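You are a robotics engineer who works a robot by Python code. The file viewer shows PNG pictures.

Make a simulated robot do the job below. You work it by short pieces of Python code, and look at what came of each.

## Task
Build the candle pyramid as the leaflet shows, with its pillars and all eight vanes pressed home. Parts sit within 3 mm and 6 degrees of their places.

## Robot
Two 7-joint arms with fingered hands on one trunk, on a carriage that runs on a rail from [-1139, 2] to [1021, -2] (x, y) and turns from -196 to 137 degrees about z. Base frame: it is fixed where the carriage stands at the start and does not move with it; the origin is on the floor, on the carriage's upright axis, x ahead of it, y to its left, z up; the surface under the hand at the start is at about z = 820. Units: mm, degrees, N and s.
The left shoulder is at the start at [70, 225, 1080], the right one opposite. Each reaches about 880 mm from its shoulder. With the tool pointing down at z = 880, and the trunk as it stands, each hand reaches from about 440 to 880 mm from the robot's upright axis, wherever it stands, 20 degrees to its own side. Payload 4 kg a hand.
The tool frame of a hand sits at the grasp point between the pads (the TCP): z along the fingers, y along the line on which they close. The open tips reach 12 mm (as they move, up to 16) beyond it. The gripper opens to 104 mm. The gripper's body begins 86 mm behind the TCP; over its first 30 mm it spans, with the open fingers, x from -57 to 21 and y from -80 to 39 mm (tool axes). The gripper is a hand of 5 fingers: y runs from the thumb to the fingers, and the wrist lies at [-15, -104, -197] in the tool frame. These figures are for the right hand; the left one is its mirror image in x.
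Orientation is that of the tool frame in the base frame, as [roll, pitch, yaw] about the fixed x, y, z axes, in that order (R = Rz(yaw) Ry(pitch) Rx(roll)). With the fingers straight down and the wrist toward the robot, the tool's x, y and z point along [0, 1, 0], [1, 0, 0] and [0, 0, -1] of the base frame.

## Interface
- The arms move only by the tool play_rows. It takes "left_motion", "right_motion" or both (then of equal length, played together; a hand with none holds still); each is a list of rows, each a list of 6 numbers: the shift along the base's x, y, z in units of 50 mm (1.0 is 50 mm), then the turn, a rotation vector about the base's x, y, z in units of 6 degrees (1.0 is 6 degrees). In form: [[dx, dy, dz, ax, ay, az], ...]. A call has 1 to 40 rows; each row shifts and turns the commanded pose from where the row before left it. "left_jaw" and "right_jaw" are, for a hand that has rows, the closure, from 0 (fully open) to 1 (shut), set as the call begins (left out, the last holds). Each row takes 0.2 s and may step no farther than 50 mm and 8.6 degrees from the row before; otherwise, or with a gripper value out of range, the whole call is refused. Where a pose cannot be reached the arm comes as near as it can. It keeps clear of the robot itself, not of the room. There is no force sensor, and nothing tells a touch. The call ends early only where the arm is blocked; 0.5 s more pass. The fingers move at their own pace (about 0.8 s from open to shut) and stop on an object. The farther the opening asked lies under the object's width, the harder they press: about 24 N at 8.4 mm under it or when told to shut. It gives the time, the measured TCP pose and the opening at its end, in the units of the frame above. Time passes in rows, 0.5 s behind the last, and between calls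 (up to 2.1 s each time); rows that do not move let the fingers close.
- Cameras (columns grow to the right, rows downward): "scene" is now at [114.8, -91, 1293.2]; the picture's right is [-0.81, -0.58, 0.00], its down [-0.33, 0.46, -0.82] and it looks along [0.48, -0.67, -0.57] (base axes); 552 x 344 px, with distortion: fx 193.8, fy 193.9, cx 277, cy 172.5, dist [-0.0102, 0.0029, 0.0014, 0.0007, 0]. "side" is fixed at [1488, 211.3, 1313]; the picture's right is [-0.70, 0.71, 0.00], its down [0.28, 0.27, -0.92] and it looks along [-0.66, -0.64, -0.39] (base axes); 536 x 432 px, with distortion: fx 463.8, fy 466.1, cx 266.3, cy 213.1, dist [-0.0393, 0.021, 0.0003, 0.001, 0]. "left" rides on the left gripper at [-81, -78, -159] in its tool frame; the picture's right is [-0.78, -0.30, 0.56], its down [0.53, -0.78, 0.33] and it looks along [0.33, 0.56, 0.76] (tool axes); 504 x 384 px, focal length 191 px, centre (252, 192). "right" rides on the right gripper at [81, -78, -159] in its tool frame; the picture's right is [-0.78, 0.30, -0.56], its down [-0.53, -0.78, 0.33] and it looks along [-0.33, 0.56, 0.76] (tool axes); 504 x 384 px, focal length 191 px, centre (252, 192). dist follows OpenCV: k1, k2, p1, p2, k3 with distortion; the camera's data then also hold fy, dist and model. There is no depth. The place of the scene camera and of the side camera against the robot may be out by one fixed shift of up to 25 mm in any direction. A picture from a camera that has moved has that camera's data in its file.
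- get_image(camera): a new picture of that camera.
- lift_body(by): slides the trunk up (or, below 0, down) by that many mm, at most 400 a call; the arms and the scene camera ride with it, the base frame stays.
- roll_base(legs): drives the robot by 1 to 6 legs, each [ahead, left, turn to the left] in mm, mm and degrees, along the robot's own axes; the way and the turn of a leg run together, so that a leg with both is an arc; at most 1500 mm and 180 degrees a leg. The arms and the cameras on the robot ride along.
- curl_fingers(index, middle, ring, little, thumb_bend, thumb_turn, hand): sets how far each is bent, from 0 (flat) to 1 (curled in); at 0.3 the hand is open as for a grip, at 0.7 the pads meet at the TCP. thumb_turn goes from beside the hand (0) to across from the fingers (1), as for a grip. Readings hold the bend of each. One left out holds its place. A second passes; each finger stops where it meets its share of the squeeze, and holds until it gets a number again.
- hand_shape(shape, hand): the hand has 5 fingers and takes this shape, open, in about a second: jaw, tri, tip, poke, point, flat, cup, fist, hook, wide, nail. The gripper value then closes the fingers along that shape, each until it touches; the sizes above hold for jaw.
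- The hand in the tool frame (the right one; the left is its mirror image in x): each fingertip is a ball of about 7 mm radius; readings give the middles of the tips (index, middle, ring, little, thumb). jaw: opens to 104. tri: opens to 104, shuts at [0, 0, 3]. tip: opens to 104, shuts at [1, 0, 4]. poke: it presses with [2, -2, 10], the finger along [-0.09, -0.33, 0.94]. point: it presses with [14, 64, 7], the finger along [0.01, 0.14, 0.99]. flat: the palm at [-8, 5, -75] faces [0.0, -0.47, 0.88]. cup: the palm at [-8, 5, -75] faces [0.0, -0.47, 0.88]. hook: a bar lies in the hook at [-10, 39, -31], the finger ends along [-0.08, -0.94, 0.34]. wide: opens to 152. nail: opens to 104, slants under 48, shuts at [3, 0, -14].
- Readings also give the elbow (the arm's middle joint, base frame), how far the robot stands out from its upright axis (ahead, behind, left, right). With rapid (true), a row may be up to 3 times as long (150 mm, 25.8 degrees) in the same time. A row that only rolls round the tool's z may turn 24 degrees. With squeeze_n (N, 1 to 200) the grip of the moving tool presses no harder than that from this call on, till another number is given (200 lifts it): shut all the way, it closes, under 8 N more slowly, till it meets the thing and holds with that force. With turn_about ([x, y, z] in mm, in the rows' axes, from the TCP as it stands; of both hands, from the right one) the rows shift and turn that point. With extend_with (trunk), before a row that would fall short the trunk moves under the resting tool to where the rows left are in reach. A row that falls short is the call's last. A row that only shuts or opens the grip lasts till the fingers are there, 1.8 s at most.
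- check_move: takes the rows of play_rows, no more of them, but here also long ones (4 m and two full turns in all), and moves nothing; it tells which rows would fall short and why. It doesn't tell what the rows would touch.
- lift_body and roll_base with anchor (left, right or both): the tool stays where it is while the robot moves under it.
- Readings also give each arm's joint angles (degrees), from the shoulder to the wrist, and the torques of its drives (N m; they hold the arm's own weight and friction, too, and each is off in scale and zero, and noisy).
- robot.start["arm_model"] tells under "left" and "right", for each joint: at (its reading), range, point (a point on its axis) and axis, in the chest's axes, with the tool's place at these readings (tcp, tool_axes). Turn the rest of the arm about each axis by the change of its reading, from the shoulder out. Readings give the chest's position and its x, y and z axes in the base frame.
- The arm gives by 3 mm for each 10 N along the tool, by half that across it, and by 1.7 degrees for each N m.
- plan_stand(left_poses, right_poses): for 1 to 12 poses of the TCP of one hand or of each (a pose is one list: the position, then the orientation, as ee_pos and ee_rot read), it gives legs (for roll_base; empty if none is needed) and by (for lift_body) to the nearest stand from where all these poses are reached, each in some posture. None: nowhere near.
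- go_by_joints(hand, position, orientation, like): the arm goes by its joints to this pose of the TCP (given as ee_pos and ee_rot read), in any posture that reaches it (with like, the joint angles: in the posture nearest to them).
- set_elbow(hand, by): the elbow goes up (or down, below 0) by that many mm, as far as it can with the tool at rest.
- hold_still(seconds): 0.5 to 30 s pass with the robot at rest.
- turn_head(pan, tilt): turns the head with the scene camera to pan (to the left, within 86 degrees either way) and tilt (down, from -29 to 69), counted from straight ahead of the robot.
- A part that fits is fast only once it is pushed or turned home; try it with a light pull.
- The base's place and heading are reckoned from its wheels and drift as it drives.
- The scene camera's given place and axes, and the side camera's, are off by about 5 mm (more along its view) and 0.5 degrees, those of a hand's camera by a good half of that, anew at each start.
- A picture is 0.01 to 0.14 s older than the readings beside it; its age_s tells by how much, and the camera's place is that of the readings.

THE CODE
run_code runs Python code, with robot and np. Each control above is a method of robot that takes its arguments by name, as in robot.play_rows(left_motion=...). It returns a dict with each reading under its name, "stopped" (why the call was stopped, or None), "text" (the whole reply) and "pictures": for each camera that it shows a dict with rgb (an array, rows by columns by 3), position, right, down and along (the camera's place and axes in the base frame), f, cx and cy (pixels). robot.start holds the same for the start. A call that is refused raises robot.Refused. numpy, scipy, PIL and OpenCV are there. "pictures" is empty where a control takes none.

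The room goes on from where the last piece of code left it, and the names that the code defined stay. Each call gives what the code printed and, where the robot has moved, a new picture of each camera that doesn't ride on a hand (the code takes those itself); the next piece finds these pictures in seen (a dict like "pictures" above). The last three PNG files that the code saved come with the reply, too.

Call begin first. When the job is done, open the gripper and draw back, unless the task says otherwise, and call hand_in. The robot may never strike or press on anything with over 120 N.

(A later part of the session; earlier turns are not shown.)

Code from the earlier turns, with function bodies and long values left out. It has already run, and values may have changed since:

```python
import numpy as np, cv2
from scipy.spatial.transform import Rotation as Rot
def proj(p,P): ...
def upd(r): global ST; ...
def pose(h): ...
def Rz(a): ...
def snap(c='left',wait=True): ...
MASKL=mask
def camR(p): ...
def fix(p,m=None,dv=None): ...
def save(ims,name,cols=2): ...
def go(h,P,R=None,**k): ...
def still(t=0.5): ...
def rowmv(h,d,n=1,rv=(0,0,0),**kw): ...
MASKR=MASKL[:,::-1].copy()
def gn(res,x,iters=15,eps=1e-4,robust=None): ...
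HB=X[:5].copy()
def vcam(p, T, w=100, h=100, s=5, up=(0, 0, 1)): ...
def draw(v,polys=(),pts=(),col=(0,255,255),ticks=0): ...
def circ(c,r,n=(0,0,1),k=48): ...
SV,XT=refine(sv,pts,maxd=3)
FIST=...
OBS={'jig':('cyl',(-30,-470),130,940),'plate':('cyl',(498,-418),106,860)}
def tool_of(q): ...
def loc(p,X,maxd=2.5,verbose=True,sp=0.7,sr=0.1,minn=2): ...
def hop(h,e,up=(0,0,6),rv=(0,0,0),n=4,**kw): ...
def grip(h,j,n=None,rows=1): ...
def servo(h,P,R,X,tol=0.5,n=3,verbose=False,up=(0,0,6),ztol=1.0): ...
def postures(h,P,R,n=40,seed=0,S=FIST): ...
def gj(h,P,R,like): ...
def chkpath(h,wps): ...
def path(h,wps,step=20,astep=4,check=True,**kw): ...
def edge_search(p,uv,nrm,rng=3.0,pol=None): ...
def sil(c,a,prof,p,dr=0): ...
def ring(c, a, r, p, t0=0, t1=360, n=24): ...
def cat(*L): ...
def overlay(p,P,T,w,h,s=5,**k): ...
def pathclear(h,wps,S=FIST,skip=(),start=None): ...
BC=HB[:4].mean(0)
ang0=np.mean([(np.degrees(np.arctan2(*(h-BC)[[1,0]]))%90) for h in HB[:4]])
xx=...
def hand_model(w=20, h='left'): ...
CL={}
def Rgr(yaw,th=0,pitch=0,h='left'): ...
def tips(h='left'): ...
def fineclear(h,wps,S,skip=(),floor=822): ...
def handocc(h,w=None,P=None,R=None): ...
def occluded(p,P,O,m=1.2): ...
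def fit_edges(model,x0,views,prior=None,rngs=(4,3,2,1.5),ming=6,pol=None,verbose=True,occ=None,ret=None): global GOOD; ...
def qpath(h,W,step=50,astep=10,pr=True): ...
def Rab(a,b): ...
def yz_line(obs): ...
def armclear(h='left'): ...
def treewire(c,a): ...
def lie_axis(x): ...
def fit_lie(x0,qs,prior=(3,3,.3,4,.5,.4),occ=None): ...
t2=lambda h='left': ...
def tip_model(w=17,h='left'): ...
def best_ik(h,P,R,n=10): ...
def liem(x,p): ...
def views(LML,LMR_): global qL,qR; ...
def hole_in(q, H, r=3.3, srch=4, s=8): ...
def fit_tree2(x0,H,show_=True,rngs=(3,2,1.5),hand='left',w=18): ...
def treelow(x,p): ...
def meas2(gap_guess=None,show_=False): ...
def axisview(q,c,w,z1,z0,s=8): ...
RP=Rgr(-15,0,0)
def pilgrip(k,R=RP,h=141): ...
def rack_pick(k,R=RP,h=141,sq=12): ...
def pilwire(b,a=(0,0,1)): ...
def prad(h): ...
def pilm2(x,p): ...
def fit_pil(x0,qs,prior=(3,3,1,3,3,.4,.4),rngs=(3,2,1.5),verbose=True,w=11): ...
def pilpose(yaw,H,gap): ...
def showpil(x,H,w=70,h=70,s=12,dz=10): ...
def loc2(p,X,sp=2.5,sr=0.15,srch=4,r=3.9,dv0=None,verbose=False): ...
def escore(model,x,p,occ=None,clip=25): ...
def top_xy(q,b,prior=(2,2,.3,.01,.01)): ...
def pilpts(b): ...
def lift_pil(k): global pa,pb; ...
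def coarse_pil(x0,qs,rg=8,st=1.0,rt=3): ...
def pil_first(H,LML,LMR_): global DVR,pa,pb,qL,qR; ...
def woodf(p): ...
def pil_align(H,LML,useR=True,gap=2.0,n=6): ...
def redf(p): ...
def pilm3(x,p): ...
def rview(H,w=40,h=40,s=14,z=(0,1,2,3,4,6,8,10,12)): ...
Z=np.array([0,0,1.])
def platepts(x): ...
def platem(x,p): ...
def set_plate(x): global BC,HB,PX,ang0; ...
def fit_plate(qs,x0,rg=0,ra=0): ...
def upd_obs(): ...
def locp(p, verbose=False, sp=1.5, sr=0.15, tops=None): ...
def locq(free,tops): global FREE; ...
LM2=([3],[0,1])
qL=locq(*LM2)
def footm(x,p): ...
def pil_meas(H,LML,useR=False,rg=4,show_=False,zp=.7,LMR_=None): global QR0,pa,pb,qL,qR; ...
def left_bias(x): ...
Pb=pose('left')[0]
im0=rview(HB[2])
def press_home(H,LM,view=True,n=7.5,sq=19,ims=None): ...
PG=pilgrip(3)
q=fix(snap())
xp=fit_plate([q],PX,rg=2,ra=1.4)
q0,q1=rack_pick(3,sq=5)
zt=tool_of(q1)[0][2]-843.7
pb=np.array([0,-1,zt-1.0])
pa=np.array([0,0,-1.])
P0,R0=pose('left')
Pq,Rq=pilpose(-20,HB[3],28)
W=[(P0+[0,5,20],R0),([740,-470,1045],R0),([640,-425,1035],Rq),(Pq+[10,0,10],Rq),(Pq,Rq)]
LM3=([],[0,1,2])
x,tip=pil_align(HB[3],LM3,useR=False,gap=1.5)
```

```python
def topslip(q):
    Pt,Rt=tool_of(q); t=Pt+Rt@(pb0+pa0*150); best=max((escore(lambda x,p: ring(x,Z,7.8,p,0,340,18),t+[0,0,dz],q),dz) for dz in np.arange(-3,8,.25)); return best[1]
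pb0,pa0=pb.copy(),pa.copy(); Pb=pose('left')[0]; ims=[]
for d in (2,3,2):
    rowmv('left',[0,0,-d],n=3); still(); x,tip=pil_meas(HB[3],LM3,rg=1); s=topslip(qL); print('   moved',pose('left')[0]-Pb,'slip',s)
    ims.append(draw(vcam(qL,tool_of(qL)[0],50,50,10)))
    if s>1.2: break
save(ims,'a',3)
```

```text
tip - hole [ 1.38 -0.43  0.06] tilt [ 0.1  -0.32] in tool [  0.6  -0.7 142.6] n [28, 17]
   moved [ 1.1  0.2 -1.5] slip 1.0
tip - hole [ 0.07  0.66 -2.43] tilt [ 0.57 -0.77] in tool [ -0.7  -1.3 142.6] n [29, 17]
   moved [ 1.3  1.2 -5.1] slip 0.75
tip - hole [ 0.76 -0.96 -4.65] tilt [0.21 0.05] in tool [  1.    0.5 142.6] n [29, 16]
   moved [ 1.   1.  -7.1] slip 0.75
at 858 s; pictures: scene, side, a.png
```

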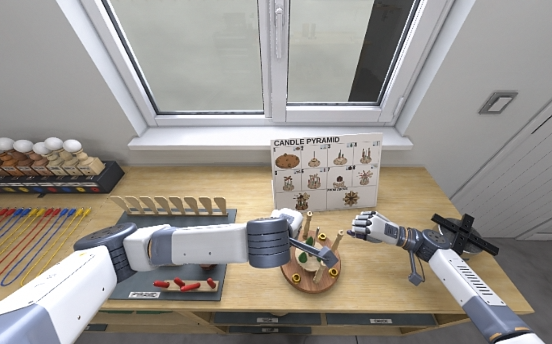

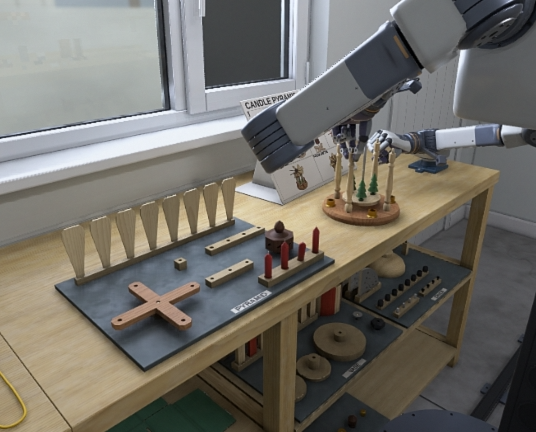

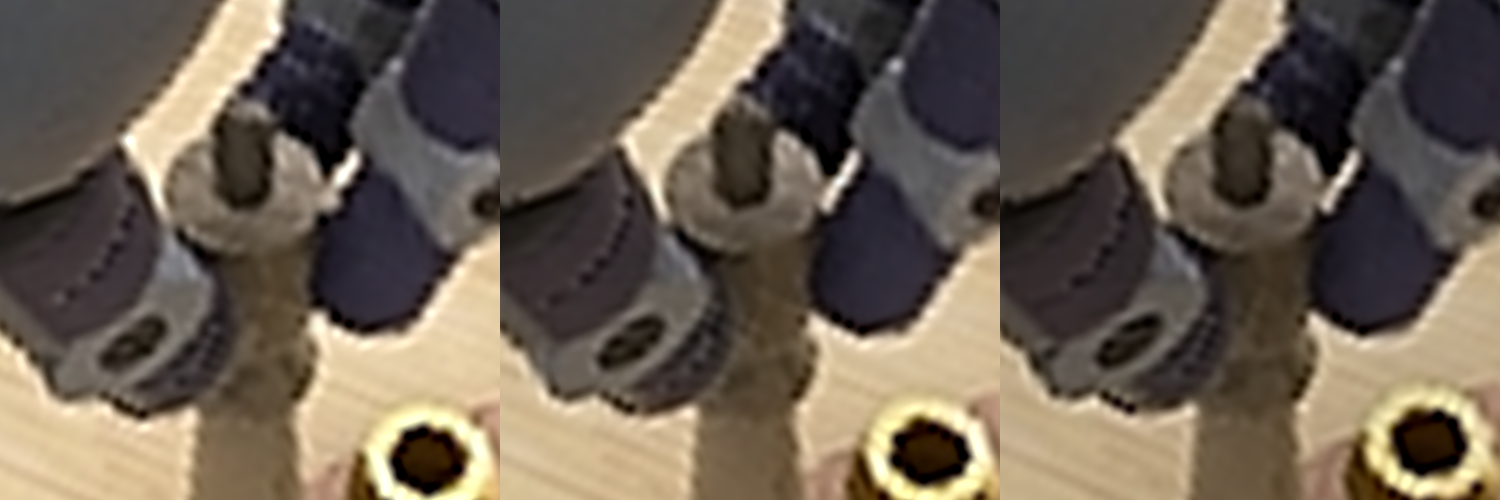

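```python
rowmv('left',[-0.5,-0.5,-5],n=5); still(); x,tip=pil_meas(HB[3],LM3,rg=1); print(pose('left')[0]-Pb,topslip(qL))
press_home(HB[3],LM3,view=False)
```

```text
tip - hole [  0.69  -1.36 -10.31] tilt [ 0.24 -0.03] in tool [  1.    0.3 142.6] n [30, 16]
[  0.    0.9 -13.2] 0.75
gap 31.0 tips [[-8.8, 21.5, 3.8], [9.2, 20.8, 3.1], [25.5, -7.8, -57.2], [36.6, -6.3, -63.2], [0.0, -22.1, 3.4]]
regrip by [ 0.62 -0.36  4.3 ]
left [ 0.5  -0.41 -1.3 ]
gap 8.0 tips [[-8.0, 7.4, 2.3], [9.0, 11.6, 3.4], [24.7, -6.8, -55.7], [35.7, -8.1, -62.6], [-1.1, -12.3, 2.9]]
pressed [-1.1 -0.3  0.3] [[-8.4, 6.8, 2.5], [9.2, 10.7, 3.1], [-1.4, -9.5, 1.8]]
gap 8.4 tips [[-8.7, 8.6, 3.7], [7.6, 11.2, 3.6], [24.5, -4.8, -66.3], [37.0, -5.9, -70.3], [-0.6, -12.7, 3.3]]
unloaded [ 0.1 -0.7 -1.6] [[-9.0, 8.7, 3.7], [8.4, 10.8, 3.6], [0.9, -14.4, 3.1]]
pulled [ 0.1 -1.1  4. ]
gap 29.7 tips [[-8.7, 21.8, 4.4], [8.7, 22.0, 3.8], [24.5, -7.0, -56.1], [37.2, -7.3, -62.1], [0.4, -23.8, 3.0]]
at 873 s; pictures: scene, side, a.png
```

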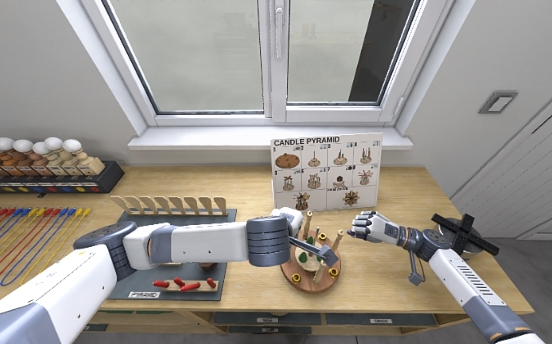

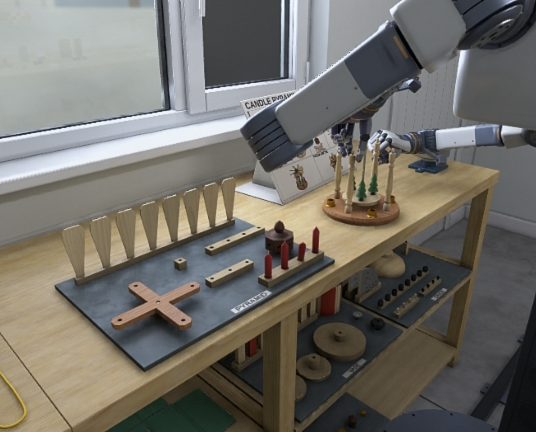

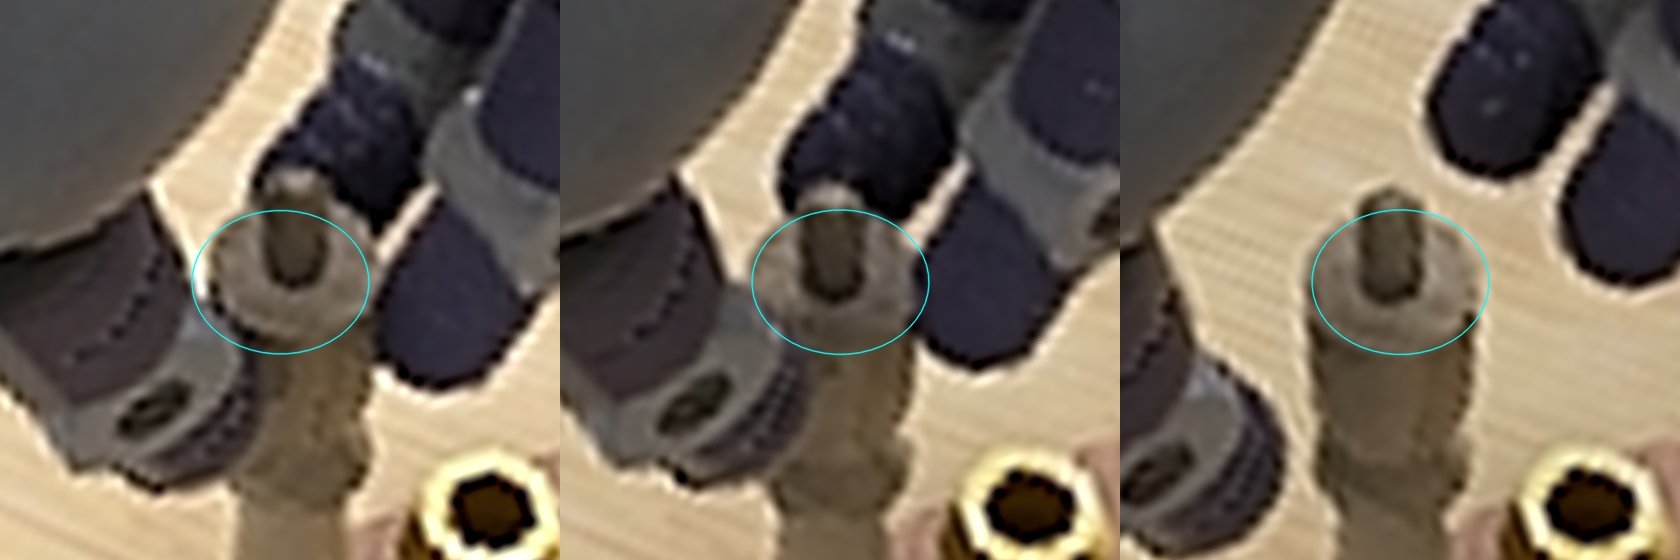

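```python
FREE=[]; set_plate(PX); upd_obs()
P0,R0=pose('left')
path('left',[(P0+[0,0,55],R0),([590,-420,1075],Rgr(-25,0,0))],step=20,astep=5); still()
def platem_t(x,p):
    c,hs,cs=platepts(x); return cat(platem(x,p),*[ring(hs[k]+[0,0,150],Z,7.9,p,0,330,12) for k in range(4)])
q=fix(snap()); xp=fit_edges(platem_t,PX,[q],prior=(3,3,2),rngs=(3,2,1.5,1.2),occ=handocc('left')); set_plate(xp); upd_obs()
save([overlay(q,platem_t(xp,q)[0],BC+[0,0,60],260,280,4)],'a',1)
for y in(45,-45):
    print(y); postures('left',[1139,-393,856],Rgr(y,0,0),n=20)
```

```text
left at [ 590.5 -419.6 1074.1] err [ 0.5  0.4 -0.9] q [57.2, 24.5, -68.8, 129.7, 34.7, -97.2, 60.8] elbow [947.1, -341.9, 1155.1] tips [[-8.7, 21.8, 4.4], [8.7, 22.0, 3.8], [0.4, -23.8, 3.0]]
fit [ 492.03 -416.84    8.11] sd [0.07 0.06 0.05] ['123/126 med 0.16']
45
mg 40 [-11.  81. -32. 104.  19. -48. 100.] elbow [1155.  -73. 1256.] (9.0, 'cross', 0)
mg 14 [ 19.  -9.  65. 104.  -6. -69. -25.] elbow [ 784. -187. 1002.] (9.0, 'cross', 0)
mg 3 [ 69.  -8. 119. 104. 161.  56.  96.] elbow [ 795. -383. 1189.] (9.0, 'cross', 0)
mg 3 [ -27.   60.    3.  104. -161.   56. -108.] elbow [1114.   -8. 1159.] (9.0, 'cross', 0)
-45
mg 52 [-14.  58.   9.  75.  98. -63. -77.] elbow [1109.  -43. 1140.] (9.0, 'cross', 0)
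mg 52 [ 49.  83. -95.  75. -24.  37.  78.] elbow [1156. -112. 1279.] (9.0, 'cross', 0)
mg 47 [-13.  53.  14.  75. -88.  68. 103.] elbow [1095.  -44. 1120.] (9.0, 'cross', 0)
mg 18 [  68.   17.  118.   75.  -54.  -97. -149.] elbow [ 937. -364. 1192.] (9.0, 'cross', 0)
mg 18 [  78.   82. -129.   75.  -13.   36.   71.] elbow [1155. -129. 1294.] (9.0, 'cross', 0)
mg 5 [  88.   32.  142.   75.  -84.  -74. -158.] elbow [1011. -351. 1292.] (9.0, 'cross', 0)
mg 4 [ 89.  33. 143.  75.  94.  72.  22.] elbow [1015. -348. 1296.] (9.0, 'cross', 0)
at 875 s; pictures: scene, side, a.png
```

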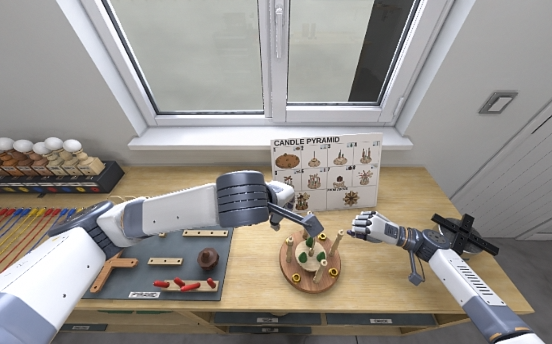

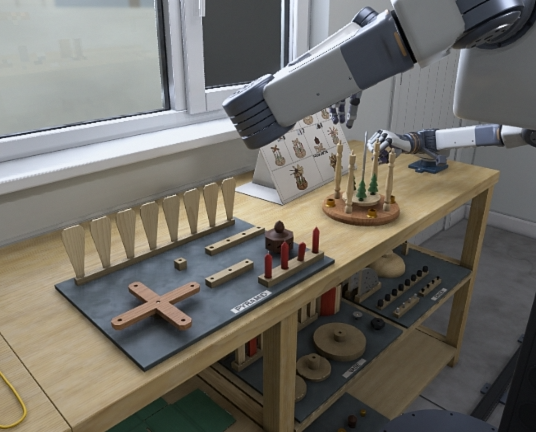

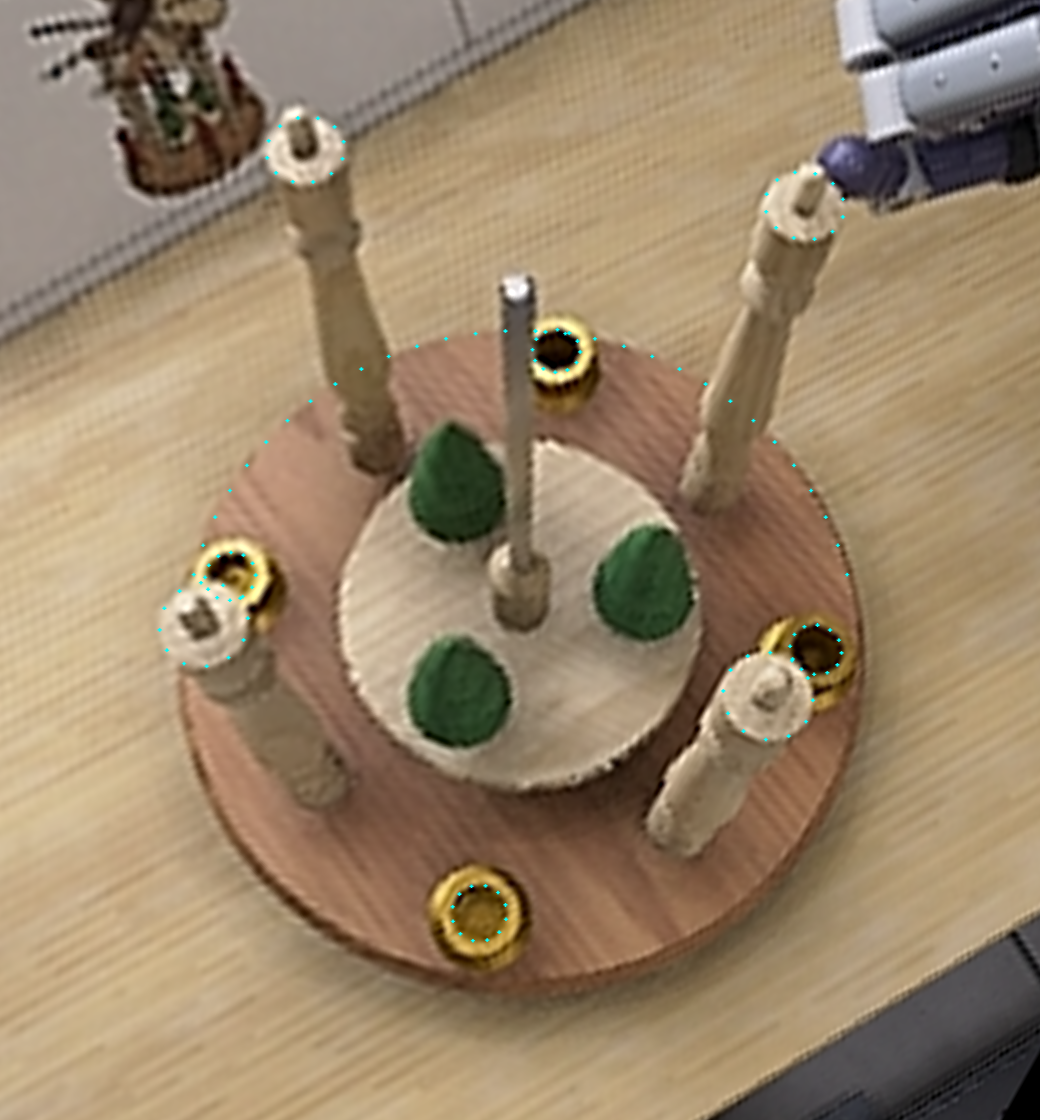

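```python
RX=Rgr(-45,0,0)
path('left',[([720,-460,1060],Rgr(-35,0,0)),([900,-450,1020],RX)],step=30,astep=6)
gj('left',[1139,-393,980],RX,[-12,62,12,92,98,-62,-55]); still()
qx1=loc(snap(),XT[3:9])
print(chkpath('left',[([1139,-393,856],RX)])[:100])
go('left',[1139,-393,915],RX,step=20); still(); qx2=loc(snap(),XT[3:9])
XC=np.array([1138.9,-393.3,856])
save([draw(vcam(q,XC,200,190,5),pts=np.r_[XT[6:9],[XC]],ticks=50) for q in(qx1,qx2)],'a')
```

```text
left at [ 900.4 -450.6 1020.5] err [ 0.4 -0.6  0.5] q [42.2, 81.2, -57.2, 118.4, 85.2, -44.1, -13.0] elbow [1154.4, -124.0, 1273.5] tips [[-8.7, 21.8, 4.4], [8.7, 22.0, 3.8], [0.4, -23.8, 3.0]]
left at [1139.2, -393.9, 979.7] [-25.8, 63.9, 28.7, 88.7, 99.3, -71.5, -63.9] [1129.8, -24.0, 1184.7]
loc n 5 dv [-0.64 -0.77 -0.09 -0.07  0.06 -0.04] res [0.1  0.04 0.03 0.12 0.06]
every row is in reach
left fingertips at the last pose, as now bent (base frame): [[1117.0, -401.0, 
left at [1139.8 -393.5  915.3] err [ 0.8 -0.5  0.3] ang 0.6 gap 30.1 q [-19.8, 61.1, 17.8, 81.7, 99.1, -67.2, -71.2]
loc n 5 dv [ 0.11 -0.74  0.65 -0.08  0.02  0.07] res [0.07 0.14 0.03 0.02 0.01]
at 883 s; pictures: scene, side, a.png
```

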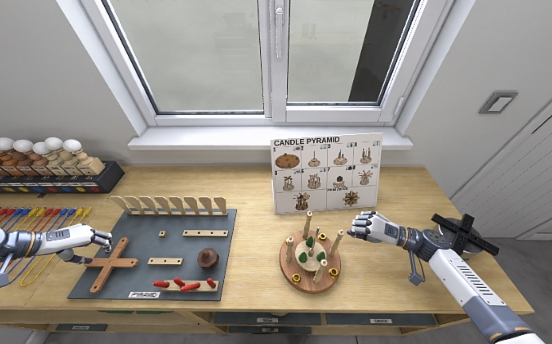

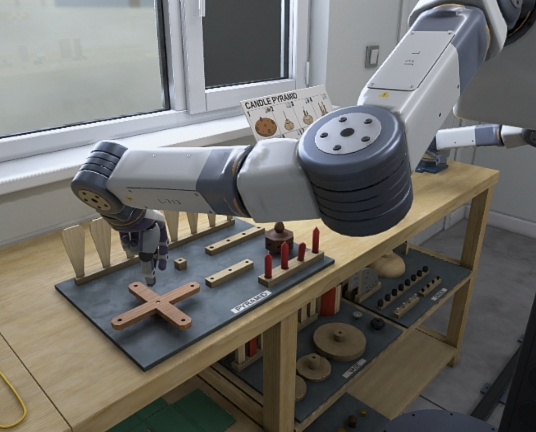

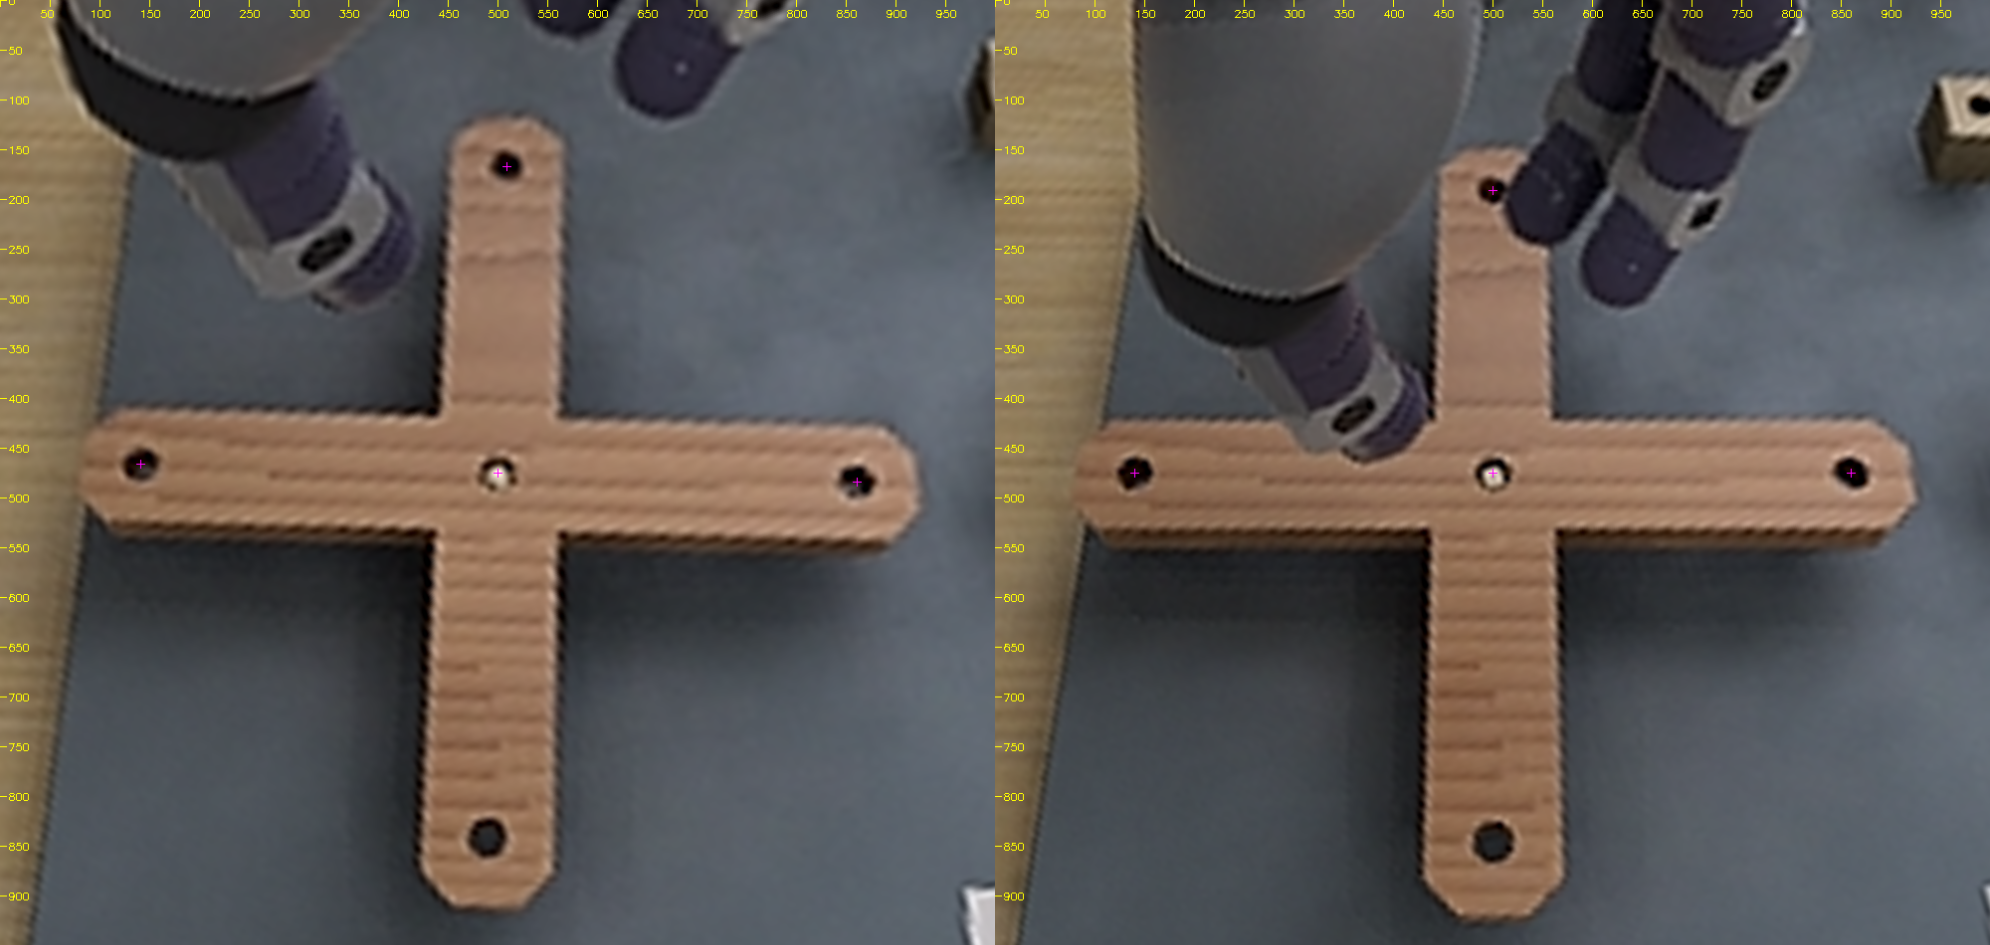

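```python
r=upd(robot.hand_shape(shape='tip',hand='left')); grip('left',0.45); still(); print(t2())
RX=Rgr(-45.4,0,0); PXg=np.array([1138.86,-393.3,852.0])-RX@[0,0,3.4]
XL=np.r_[XT[3:9],[[1139.35,-321.3,856.0]]]
q=loc(snap(),XL,verbose=False); rowmv('left',PXg+[0,0,18]-tool_of(q)[0],n=6,rv=np.degrees(Rot.from_matrix(RX@tool_of(q)[1].T).as_rotvec())); still()
q=loc(snap(),XL,verbose=False); rowmv('left',(PXg-tool_of(q)[0])*[.7,.7,1],n=5); still()
q0=servo('left',PXg,RX,XL,tol=0.7,n=3,ztol=0.8)
Pt,Rt=tool_of(q0); print([(Pt+Rt@np.array(t)-XC).round(1) for t in t2()])
save([draw(vcam(q0,XC,120,120,7))],'a',1)
```

```text
gap 56.6 tips [[-0.5, 35.4, 4.4], [9.1, -3.3, -46.6], [24.1, -7.3, -55.0], [37.2, -7.3, -62.1], [-0.2, -37.2, 2.7]]
[[-0.5, 35.4, 4.4], [-0.2, -37.2, 2.7]]
servo 0 at [1138.8  -392.74  854.85] err [-0.06  0.56 -0.55] rot [-0.36 -0.1   0.05]
[array([-25.6, -24. ,  -5.4]), array([26.2, 26.8, -4. ])]
at 891 s; pictures: scene, side, a.png
```

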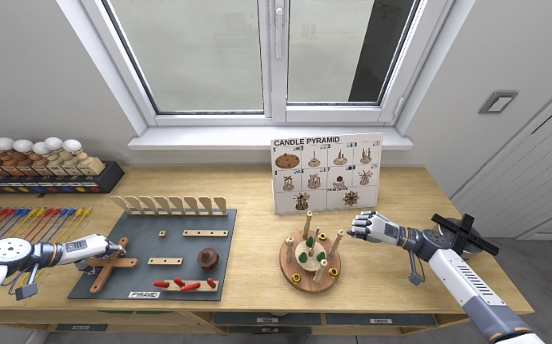

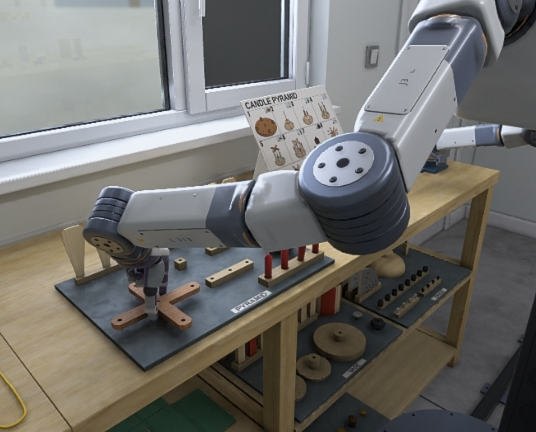

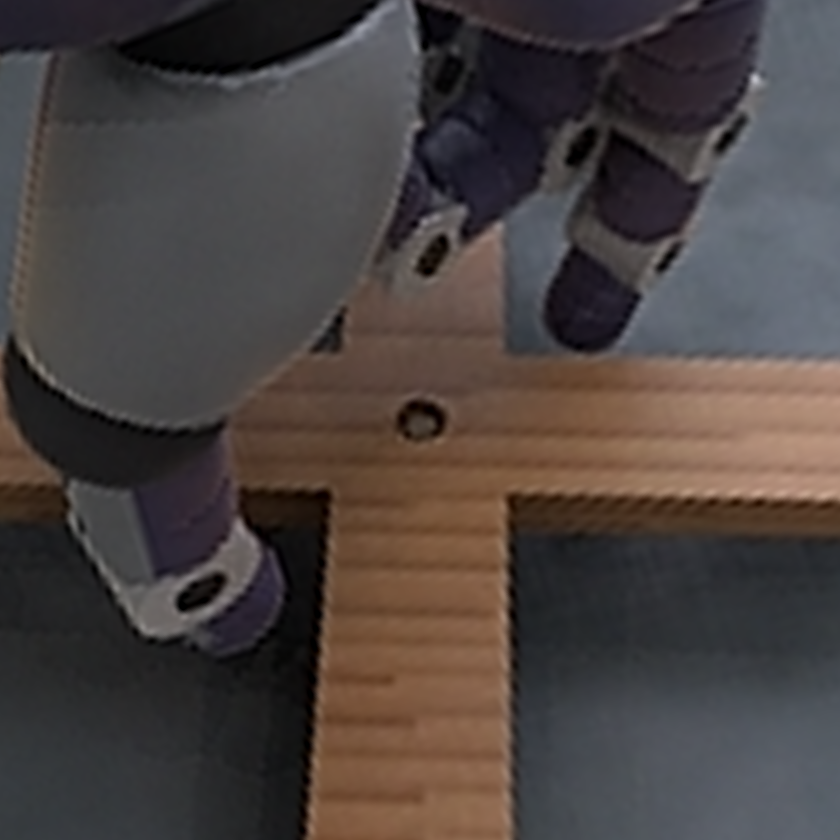

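```python
grip('left',1.0,7); still(); print(t2())
rowmv('left',[0,0,14],n=7); still(); print(t2())
def crossR(x): return Rot.from_euler('xyz',x[3:6],degrees=True).as_matrix()
def crossm(x,p):
    R=crossR(x); c=x[:3]; n=R[:,2]; L=[ring(c,n,3.55,p,0,315,8)]
    for k in range(4):
        e=R@Rz(90*k)@[1,0,0]; f=np.cross(n,e); L.append(ring(c+72*e,n,3.55,p,0,315,8))
        for sg in(1,-1):
            P=np.array([c+e*t+f*12*sg for t in(30,40,50,60,70,76)])
            if (p['position']-P[2])@f*sg>12: P=P-n*8
            L.append((P,P+f*sg,P+e))
    return cat(*L)
def tipocc(q,w):
    P,R=tool_of(q); S=tip_model(w,'left'); S=S[np.linalg.norm(S[:,:3]-[-81,-78,-159],axis=1)>50]; return np.c_[P+S[:,:3]@R.T,S[:,3]]
def fit_cross(q,x0,rngs=(3,2,1.5,1.2),verbose=True):
    return fit_edges(crossm,x0,[q],prior=(3,3,2,4,4,3),rngs=rngs,occ=tipocc(q,27),verbose=verbose)
for i in range(3):
    q=loc(snap(),XT[3:6],verbose=False); Pt,Rt=tool_of(q)
    xx=fit_cross(q,np.r_[Pt+[0,0,0.8],0,0,-0.4] if i==0 else xx); print('   in tool',Rt.T@(xx[:3]-Pt),t2()); still(1.0)
save([overlay(q,crossm(xx,q)[0][GOOD[0]],xx[:3],200,190,6)],'a',1)
```

```text
gap 34.8 tips [[0.0, 23.4, 4.0], [9.5, -3.4, -49.0], [25.5, -7.0, -57.1], [35.8, -8.7, -64.2], [0.1, -26.0, 4.0]]
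[[0.1, 22.2, 3.7], [0.1, -26.0, 4.0]]
[[0.1, 22.2, 3.7], [0.1, -26.0, 4.0]]
fit [1138.33 -393.15  870.25    0.64   -0.47   -1.01] sd [0.07 0.15 0.23 0.36 0.12 0.07] ['64/88 med 0.11']
   in tool [ 0.26 -0.26 -1.5 ] [[0.1, 22.2, 3.7], [0.1, -26.0, 4.0]]
fit [1138.26 -393.15  870.15    0.61   -0.45   -1.  ] sd [0.07 0.15 0.23 0.36 0.12 0.07] ['64/88 med 0.11']
   in tool [ 0.26 -0.25 -1.51] [[0.1, 22.2, 3.7], [0.1, -26.0, 4.0]]
fit [1138.28 -393.13  870.18    0.62   -0.46   -1.01] sd [0.07 0.15 0.23 0.36 0.12 0.07] ['64/88 med 0.13']
   in tool [ 0.26 -0.25 -1.51] [[0.1, 22.2, 3.7], [0.1, -26.0, 4.0]]
at 898 s; pictures: scene, side, a.png
```

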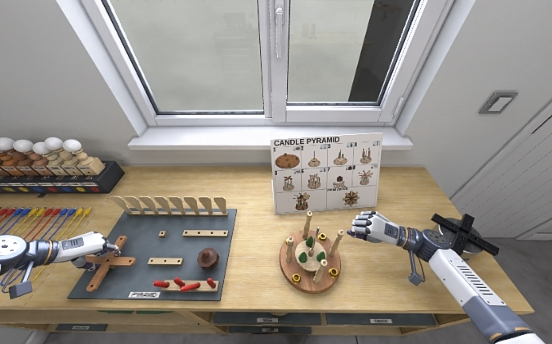

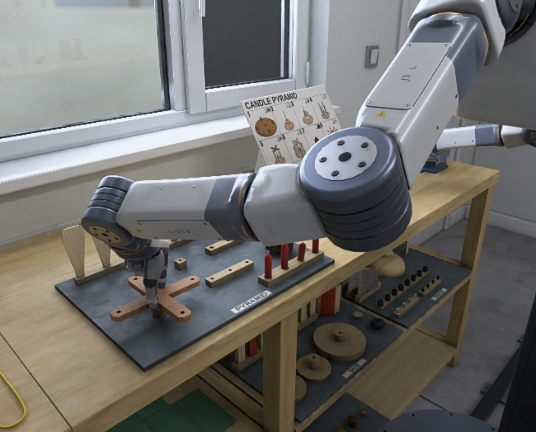

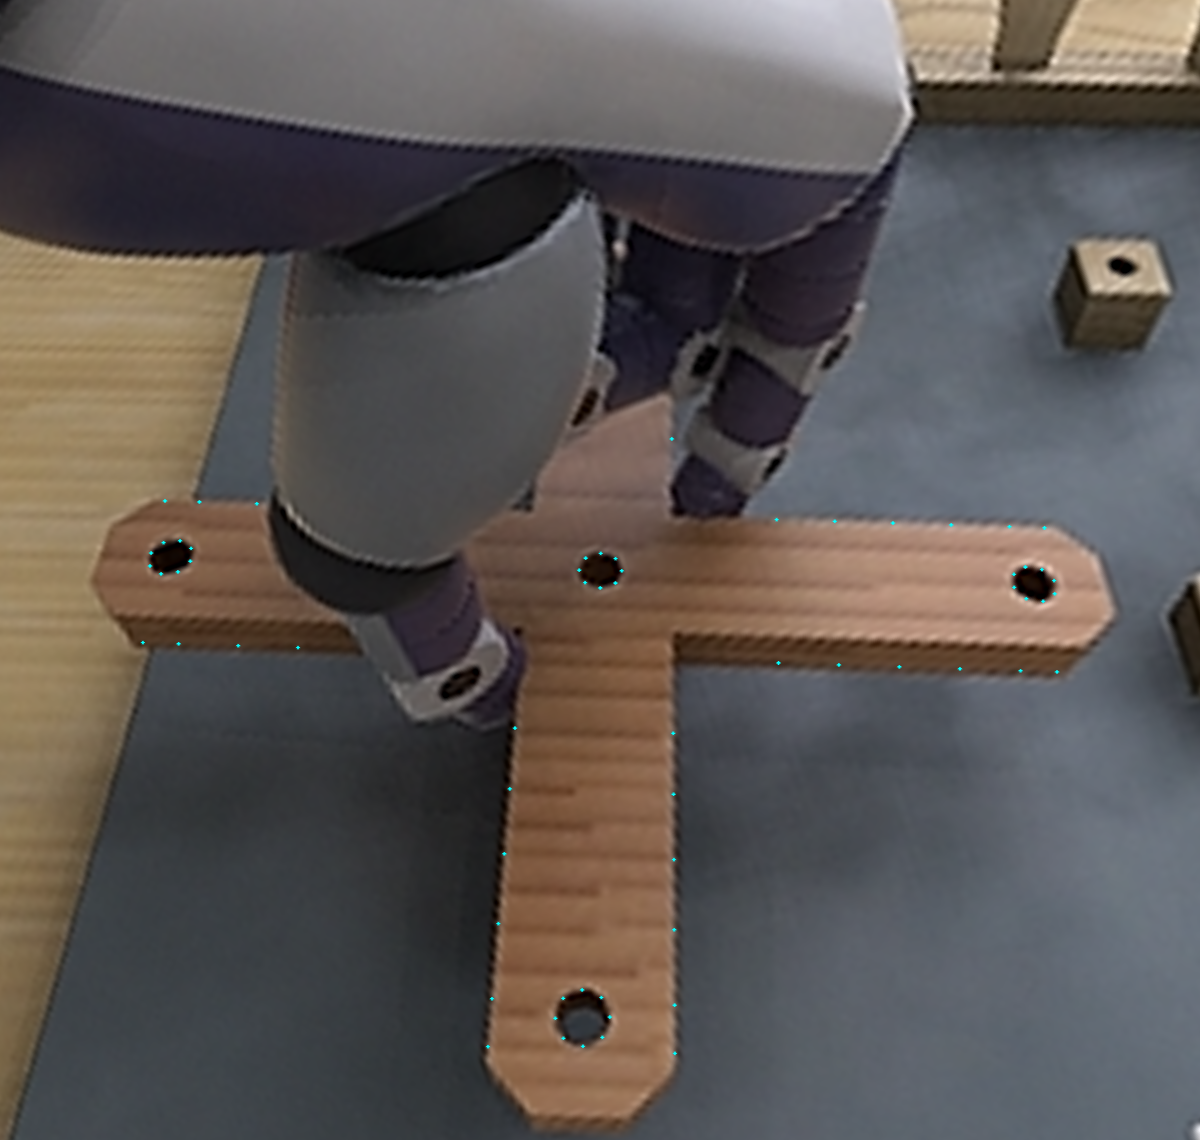

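```python
cb=Rt.T@(xx[:3]-Pt); cR=Rt.T@crossR(xx)
def crosspose(C,ang): R=Rz(ang)@cR.T; return np.array(C)-R@cb,R
Pq,Rq=crosspose(np.r_[BC[:2],1065],ang0)
P0,R0=pose('left')
W=[(P0+[0,0,90],R0),([1000,-420,990],R0),([860,-450,1010],R0),([720,-445,1055],Rq),(Pq+[60,0,0],Rq)]
t=chkpath('left',W+[(Pq,Rq),(Pq-[0,0,66],Rq)]); print(t[:300]); qpath('left',W,step=50)
Pr,Rr=pose('right'); Wr=[(Pr+[0,25,40],Rr),(Pr+[-8,20,82],Rr)]; print(chkpath('right',Wr)[:60],pathclear('right',Wr,S=FIST))
```

```text
every row is in reach
left fingertips at the last pose, as now bent (base frame): [[477.0, -435.0, 993.0], [499.0, -420.0, 1056.0], [514.0, -427.0, 1063.0], [524.0, -433.0, 1068.0], [506.0, -396.0, 993.0]]
[1139. -392.  913.] [-21.  61.  19.  82.  99. -67. -71.]
[1139. -392.  958.] [-25.  64.  26.  87. 100. -69. -67.]
[1093. -402.  969.] [-27.  64.  25.  96.  97. -66. -58.]
[1046. -411.  979.] [-26.  65.  21. 104.  94. -62. -49.]
[1000. -420.  990.] [-22.  68.  15. 110.  90. -59. -39.]
[ 953. -430.  997.] [-13.  71.   4. 115.  85. -55. -29.]
[ 907. -440. 1003.] [  1.  69. -10. 119.  78. -57. -18.]
[ 860. -450. 1010.] [ 12.  62. -19. 122.  70. -63. -10.]
[ 813. -448. 1025.] [ 18.  56. -24. 127.  61. -69.   2.]
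[ 767. -447. 1040.] [ 24.  49. -29. 130.  52. -77.  12.]
[ 720. -445. 1055.] [ 30.  40. -35. 132.  45. -85.  21.]
[ 678. -438. 1057.] [ 33.  34. -40. 132.  39. -90.  25.]
[ 636. -431. 1059.] [ 36.  27. -46. 131.  34. -94.  29.]
[ 594. -424. 1061.] [ 38.  20. -51. 129.  29. -97.  32.]
[ 552. -417. 1063.] [  40.   13.  -55.  126.   25. -100.   35.]
every row is in reach
right fingertips at the last pose, as  (30.0, 'P1', 0, array([ 370., -461.,  954.]))
at 898 s; pictures: scene, side
```

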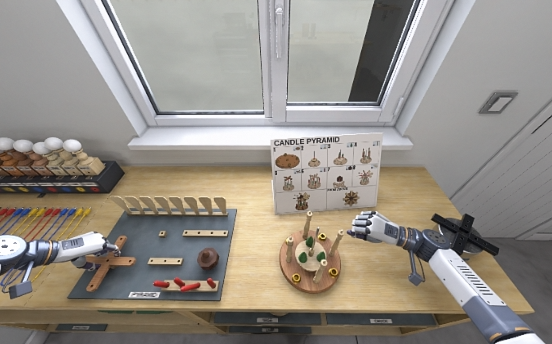

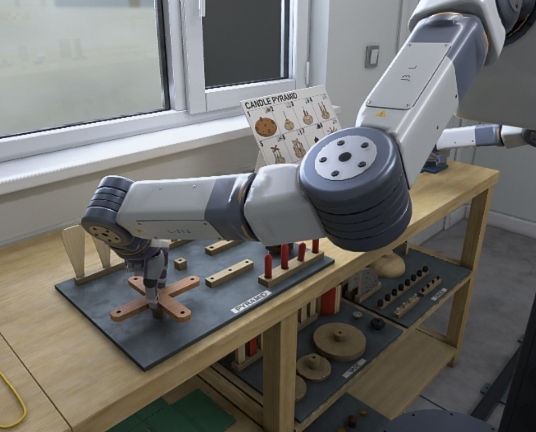

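```python
path('right',[(Pr+[0,20,40],Rr),(Pr+[-18,14,82],Rr)],step=20)
path('left',W,step=18,astep=3); still(); print(t2())
def asm_pts(q,tops=True):
    L=[platem(PX,q)]
    for k in range(4):
        el=np.degrees(np.arcsin((q['position']-HB[k]-[0,0,140])[2]/np.linalg.norm(q['position']-HB[k]-[0,0,140])))
        L.append(sil(HB[k],Z,[(z,prad(z)) for z in((57,75,95,119,136,142,147) if el<40 else (57,75,95,119))],q))
        if tops and el>25: L.append(ring(HB[k]+[0,0,150],Z,7.9,q,0,330,12))
        if tops and el<25: P_,Po_,Pt_=sil(HB[k],Z,[(150,5),(150,6.5)],q); L.append((P_,P_+Z,Po_)); L.append(sil(HB[k],Z,[(z,2.8) for z in(153,155,157)],q))
    return cat(*L)
def loca(p,occ=None,verbose=False,sp=1.5,sr=.15,d0=None,rngs=(2.5,1.5,1.2),tops=True,low=True):
    d=np.zeros(6) if d0 is None else np.array(d0,float); mk=MASKL if p['cam']=='left' else MASKR
    for rg in rngs:
        q=fix(p,dv=d); P,Po,Pt=asm_pts(q,tops)
        if not low: k=P[:,2]>890; P,Po,Pt=P[k],Po[k],Pt[k]
        uv=proj(q,P); tn=proj(q,Pt)-uv; n=np.c_[-tn[:,1],tn[:,0]]; n/=np.linalg.norm(n,axis=1)[:,None]
        ins=(uv[:,0]>4)&(uv[:,0]<499)&(uv[:,1]>4)&(uv[:,1]<379)&((P-q['position'])@q['along']>20)
        if occ is not None: ins&=~occluded(q,P,occ)
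        P,uv,n=P[ins],uv[ins],n[ins]
        off,g=edge_search(q,uv,n,rg); good=(g>8)&(mk[uv[:,1].astype(int),uv[:,0].astype(int)]>0); P,n,tg=P[good],n[good],(uv+n*off[:,None])[good]
        d,r,sd=gn(lambda d: np.r_[((proj(fix(p,dv=d),P)-tg)*n).sum(1)/0.3,d[:3]/sp,d[3:]/sr],d,iters=5,robust=1.0)
    if verbose: print('loca',p['cam'],d,'n',len(P),'med %.2f'%(np.median(np.abs(r[:-6]))*0.3))
    q=fix(p,dv=d); q['dv']=d; q['used']=P; return q
def crossocc(x):
    R=crossR(x); return np.array([np.r_[x[:3]+R@Rz(90*k)@[t,s,-4],7] for k in range(4) for t in np.arange(0,80,5) for s in(-6,0,6)])
pL=snap(); q=fix(pL); Pt,Rt=tool_of(q); xx=np.r_[Pt+Rt@cb,Rot.from_matrix(Rt@cR).as_euler('xyz',degrees=True)]
qL=loca(pL,crossocc(xx),True); qR=loca(snap('right'),None,True,sp=2.5,d0=[0,-1,1,0,0,0],low=False,rngs=(3,2,1.5))
save([overlay(q,q['used'],BC+[0,0,150],240,240,4) for q in(qL,qR)],'a')
```

```text
right at [ 350.7 -471.2  994.5] err [-1.7  1.1 -1.2] q [-3.9, 46.9, -6.4, 92.4, 139.7, -62.0, -115.2] elbow [123.1, -79.4, 1087.7] tips [[5.8, -6.6, -56.9], [-9.1, -7.3, -57.3], [19.6, 18.1, -18.8]]
left at [ 551.4 -418.1 1062.9] err [-0.27 -1.18 -0.6 ] q [38.6, 12.1, -54.2, 125.7, 24.3, -99.7, 34.0] elbow [877.5, -287.6, 1062.2] tips [[0.1, 22.2, 3.7], [8.7, -1.3, -58.7], [0.4, -27.3, 3.1]]
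[[0.1, 22.2, 3.7], [0.4, -27.3, 3.1]]
loca left [-2.36  0.15 -0.41 -0.   -0.14  0.1 ] n 99 med 0.11
loca right [-3.69 -0.17  1.34 -0.26  0.14  0.1 ] n 96 med 0.47
at 910 s; pictures: scene, side, a.png
```

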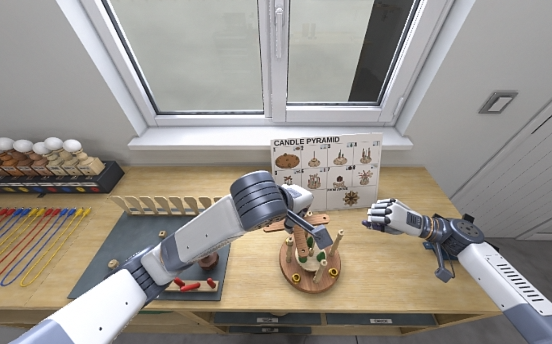

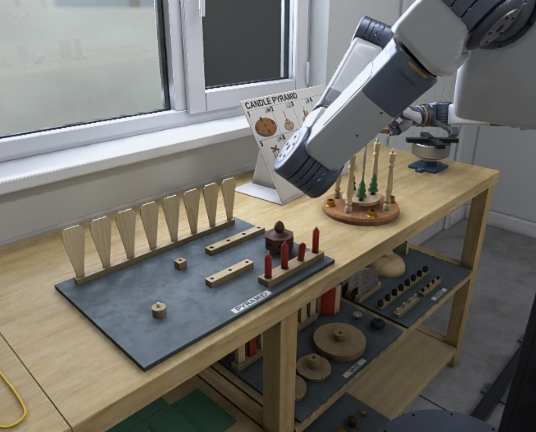

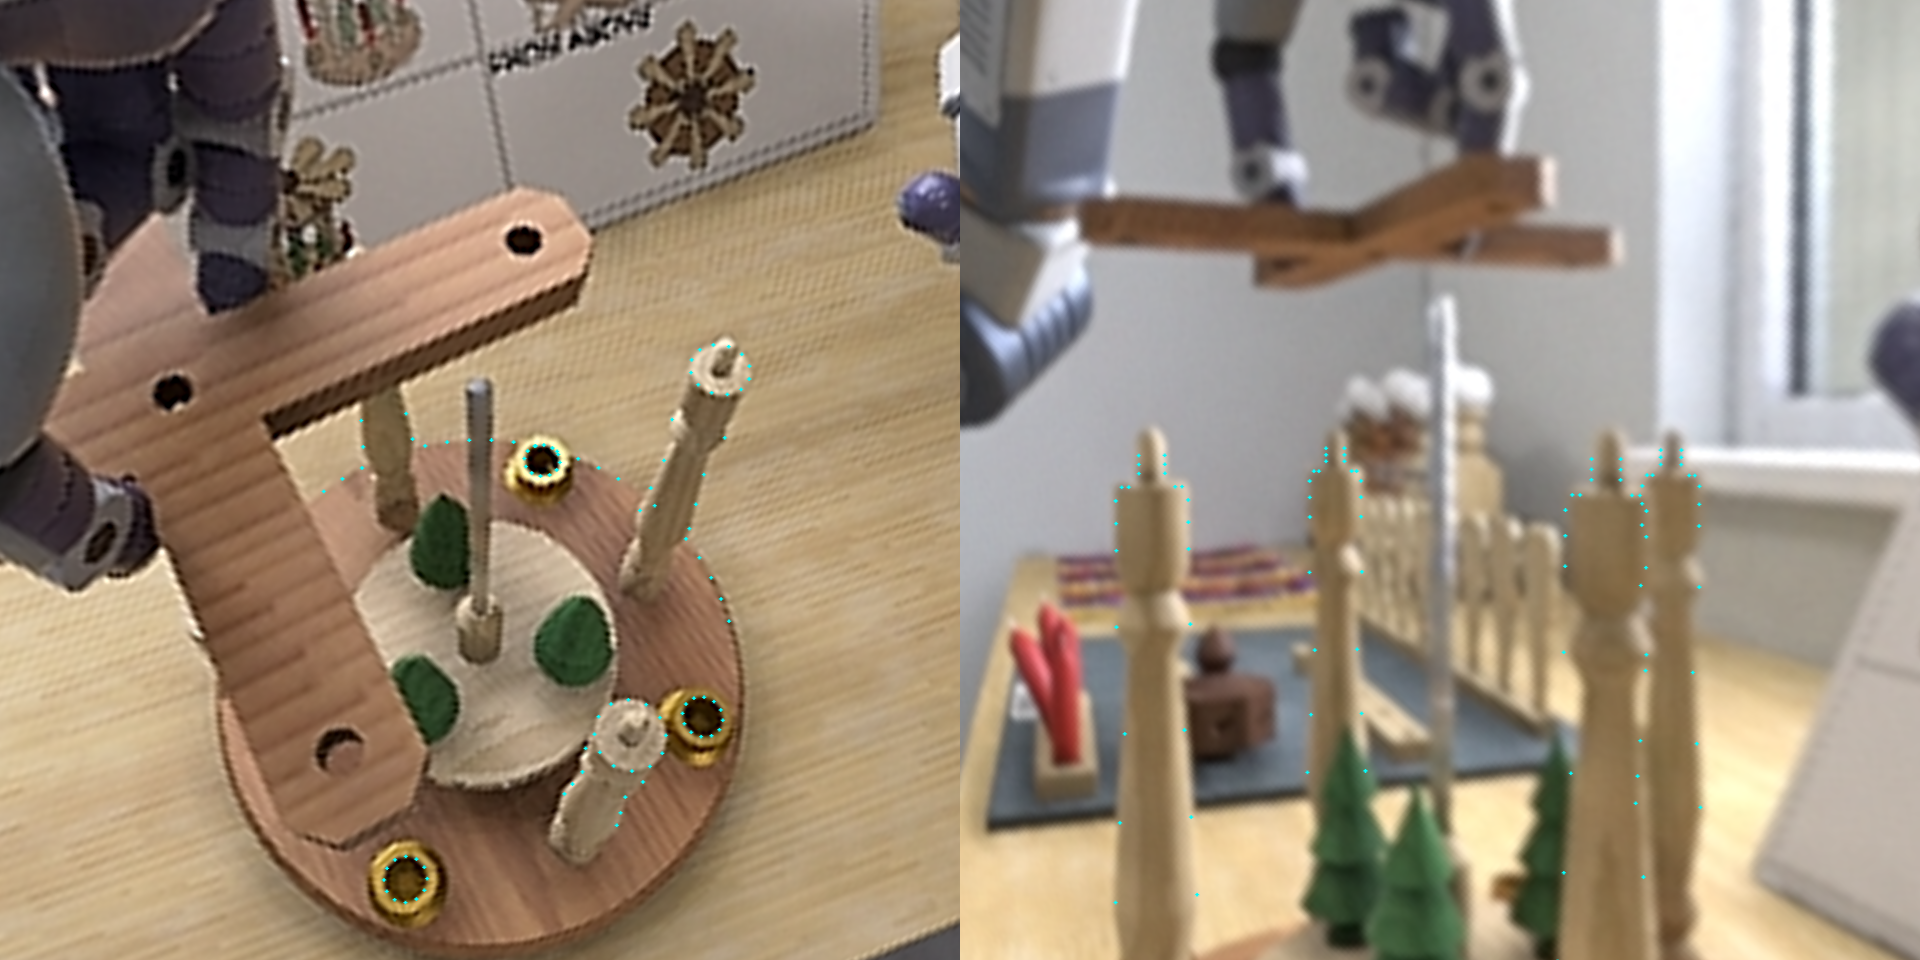

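```python
def coarse_loc(p,model,rg=3,d0=None):
    best=(-1,None); R0=camR(fix(p)); d0=np.zeros(6) if d0 is None else np.array(d0,float)
    T=BC+[0,0,120]; a=T-fix(p)['position']; a/=np.linalg.norm(a); r=np.cross(a,Z); r/=np.linalg.norm(r); u=np.cross(r,a)
    g=None
    for i in np.arange(-rg,rg+.1,.75):
        for j in np.arange(-rg,rg+.1,1):
            for k in (-6,-3,0,3,6):
                q=fix(p,dv=d0+np.r_[r*i+u*j+a*k,0,0,0])
                if g is not None: q['_g']=g
                s=escore(lambda x,q: model(q),None,q); g=q['_g']
                if s>best[0]: best=(s,d0+np.r_[r*i+u*j+a*k,0,0,0])
    return best[1]
def hi_pts(q): P=asm_pts(q); k=P[0][:,2]>950; return tuple(z[k] for z in P)
d0=coarse_loc(qR['raw'],hi_pts); qR=loca(qR['raw'],None,True,sp=4,d0=d0,low=False,rngs=(1.5,1.2)); QR0=qR
def shaftm(x,p):
    b=np.r_[BC[:2],848]; t=x[:3]; a=(t-b)/np.linalg.norm(t-b)
    return cat(sil(t,a,[(-z,3.0) for z in(4,8,12,18,25,35,45,60,80,100)],p),ring(t-a*.5,a,2.7,p,140,220,5) if p['position'][2]>t[2] else ring(t-a*.5,a,2.7,p,-40,40,5))
xs=fit_edges(shaftm,np.r_[BC[:2],1033],[qL,qR],prior=(4,4,2),rngs=(4,3,2,1.5)); print('shaft top - centre',xs-BC)
xx=fit_cross(qL,np.r_[tool_of(qL)[0]+tool_of(qL)[1]@cb,xx[3:]]); Pt,Rt=tool_of(qL); cb=Rt.T@(xx[:3]-Pt); cR=Rt.T@crossR(xx); print(cb)
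save([overlay(qL,shaftm(xs,qL)[0],xs,60,60,12),overlay(qR,np.r_[shaftm(xs,qR)[0],qR['used']],xs-[0,0,30],200,110,6)],'a')
```

```text
loca right [-4.44 -0.36  1.84 -0.18  0.21  0.2 ] n 96 med 0.38
fit [ 492.89 -414.83 1035.63] sd [0.11 0.14 0.22] ['25/25 med 0.20', '25/25 med 0.41']
shaft top - centre [  0.85   2.02 194.13]
fit [ 550.56 -416.51 1063.67   -0.97    0.98    8.53] sd [0.07 0.15 0.22 0.4  0.12 0.07] ['63/88 med 0.14']
[ 0.45 -0.82 -1.74]
at 910 s; pictures: a.png
```

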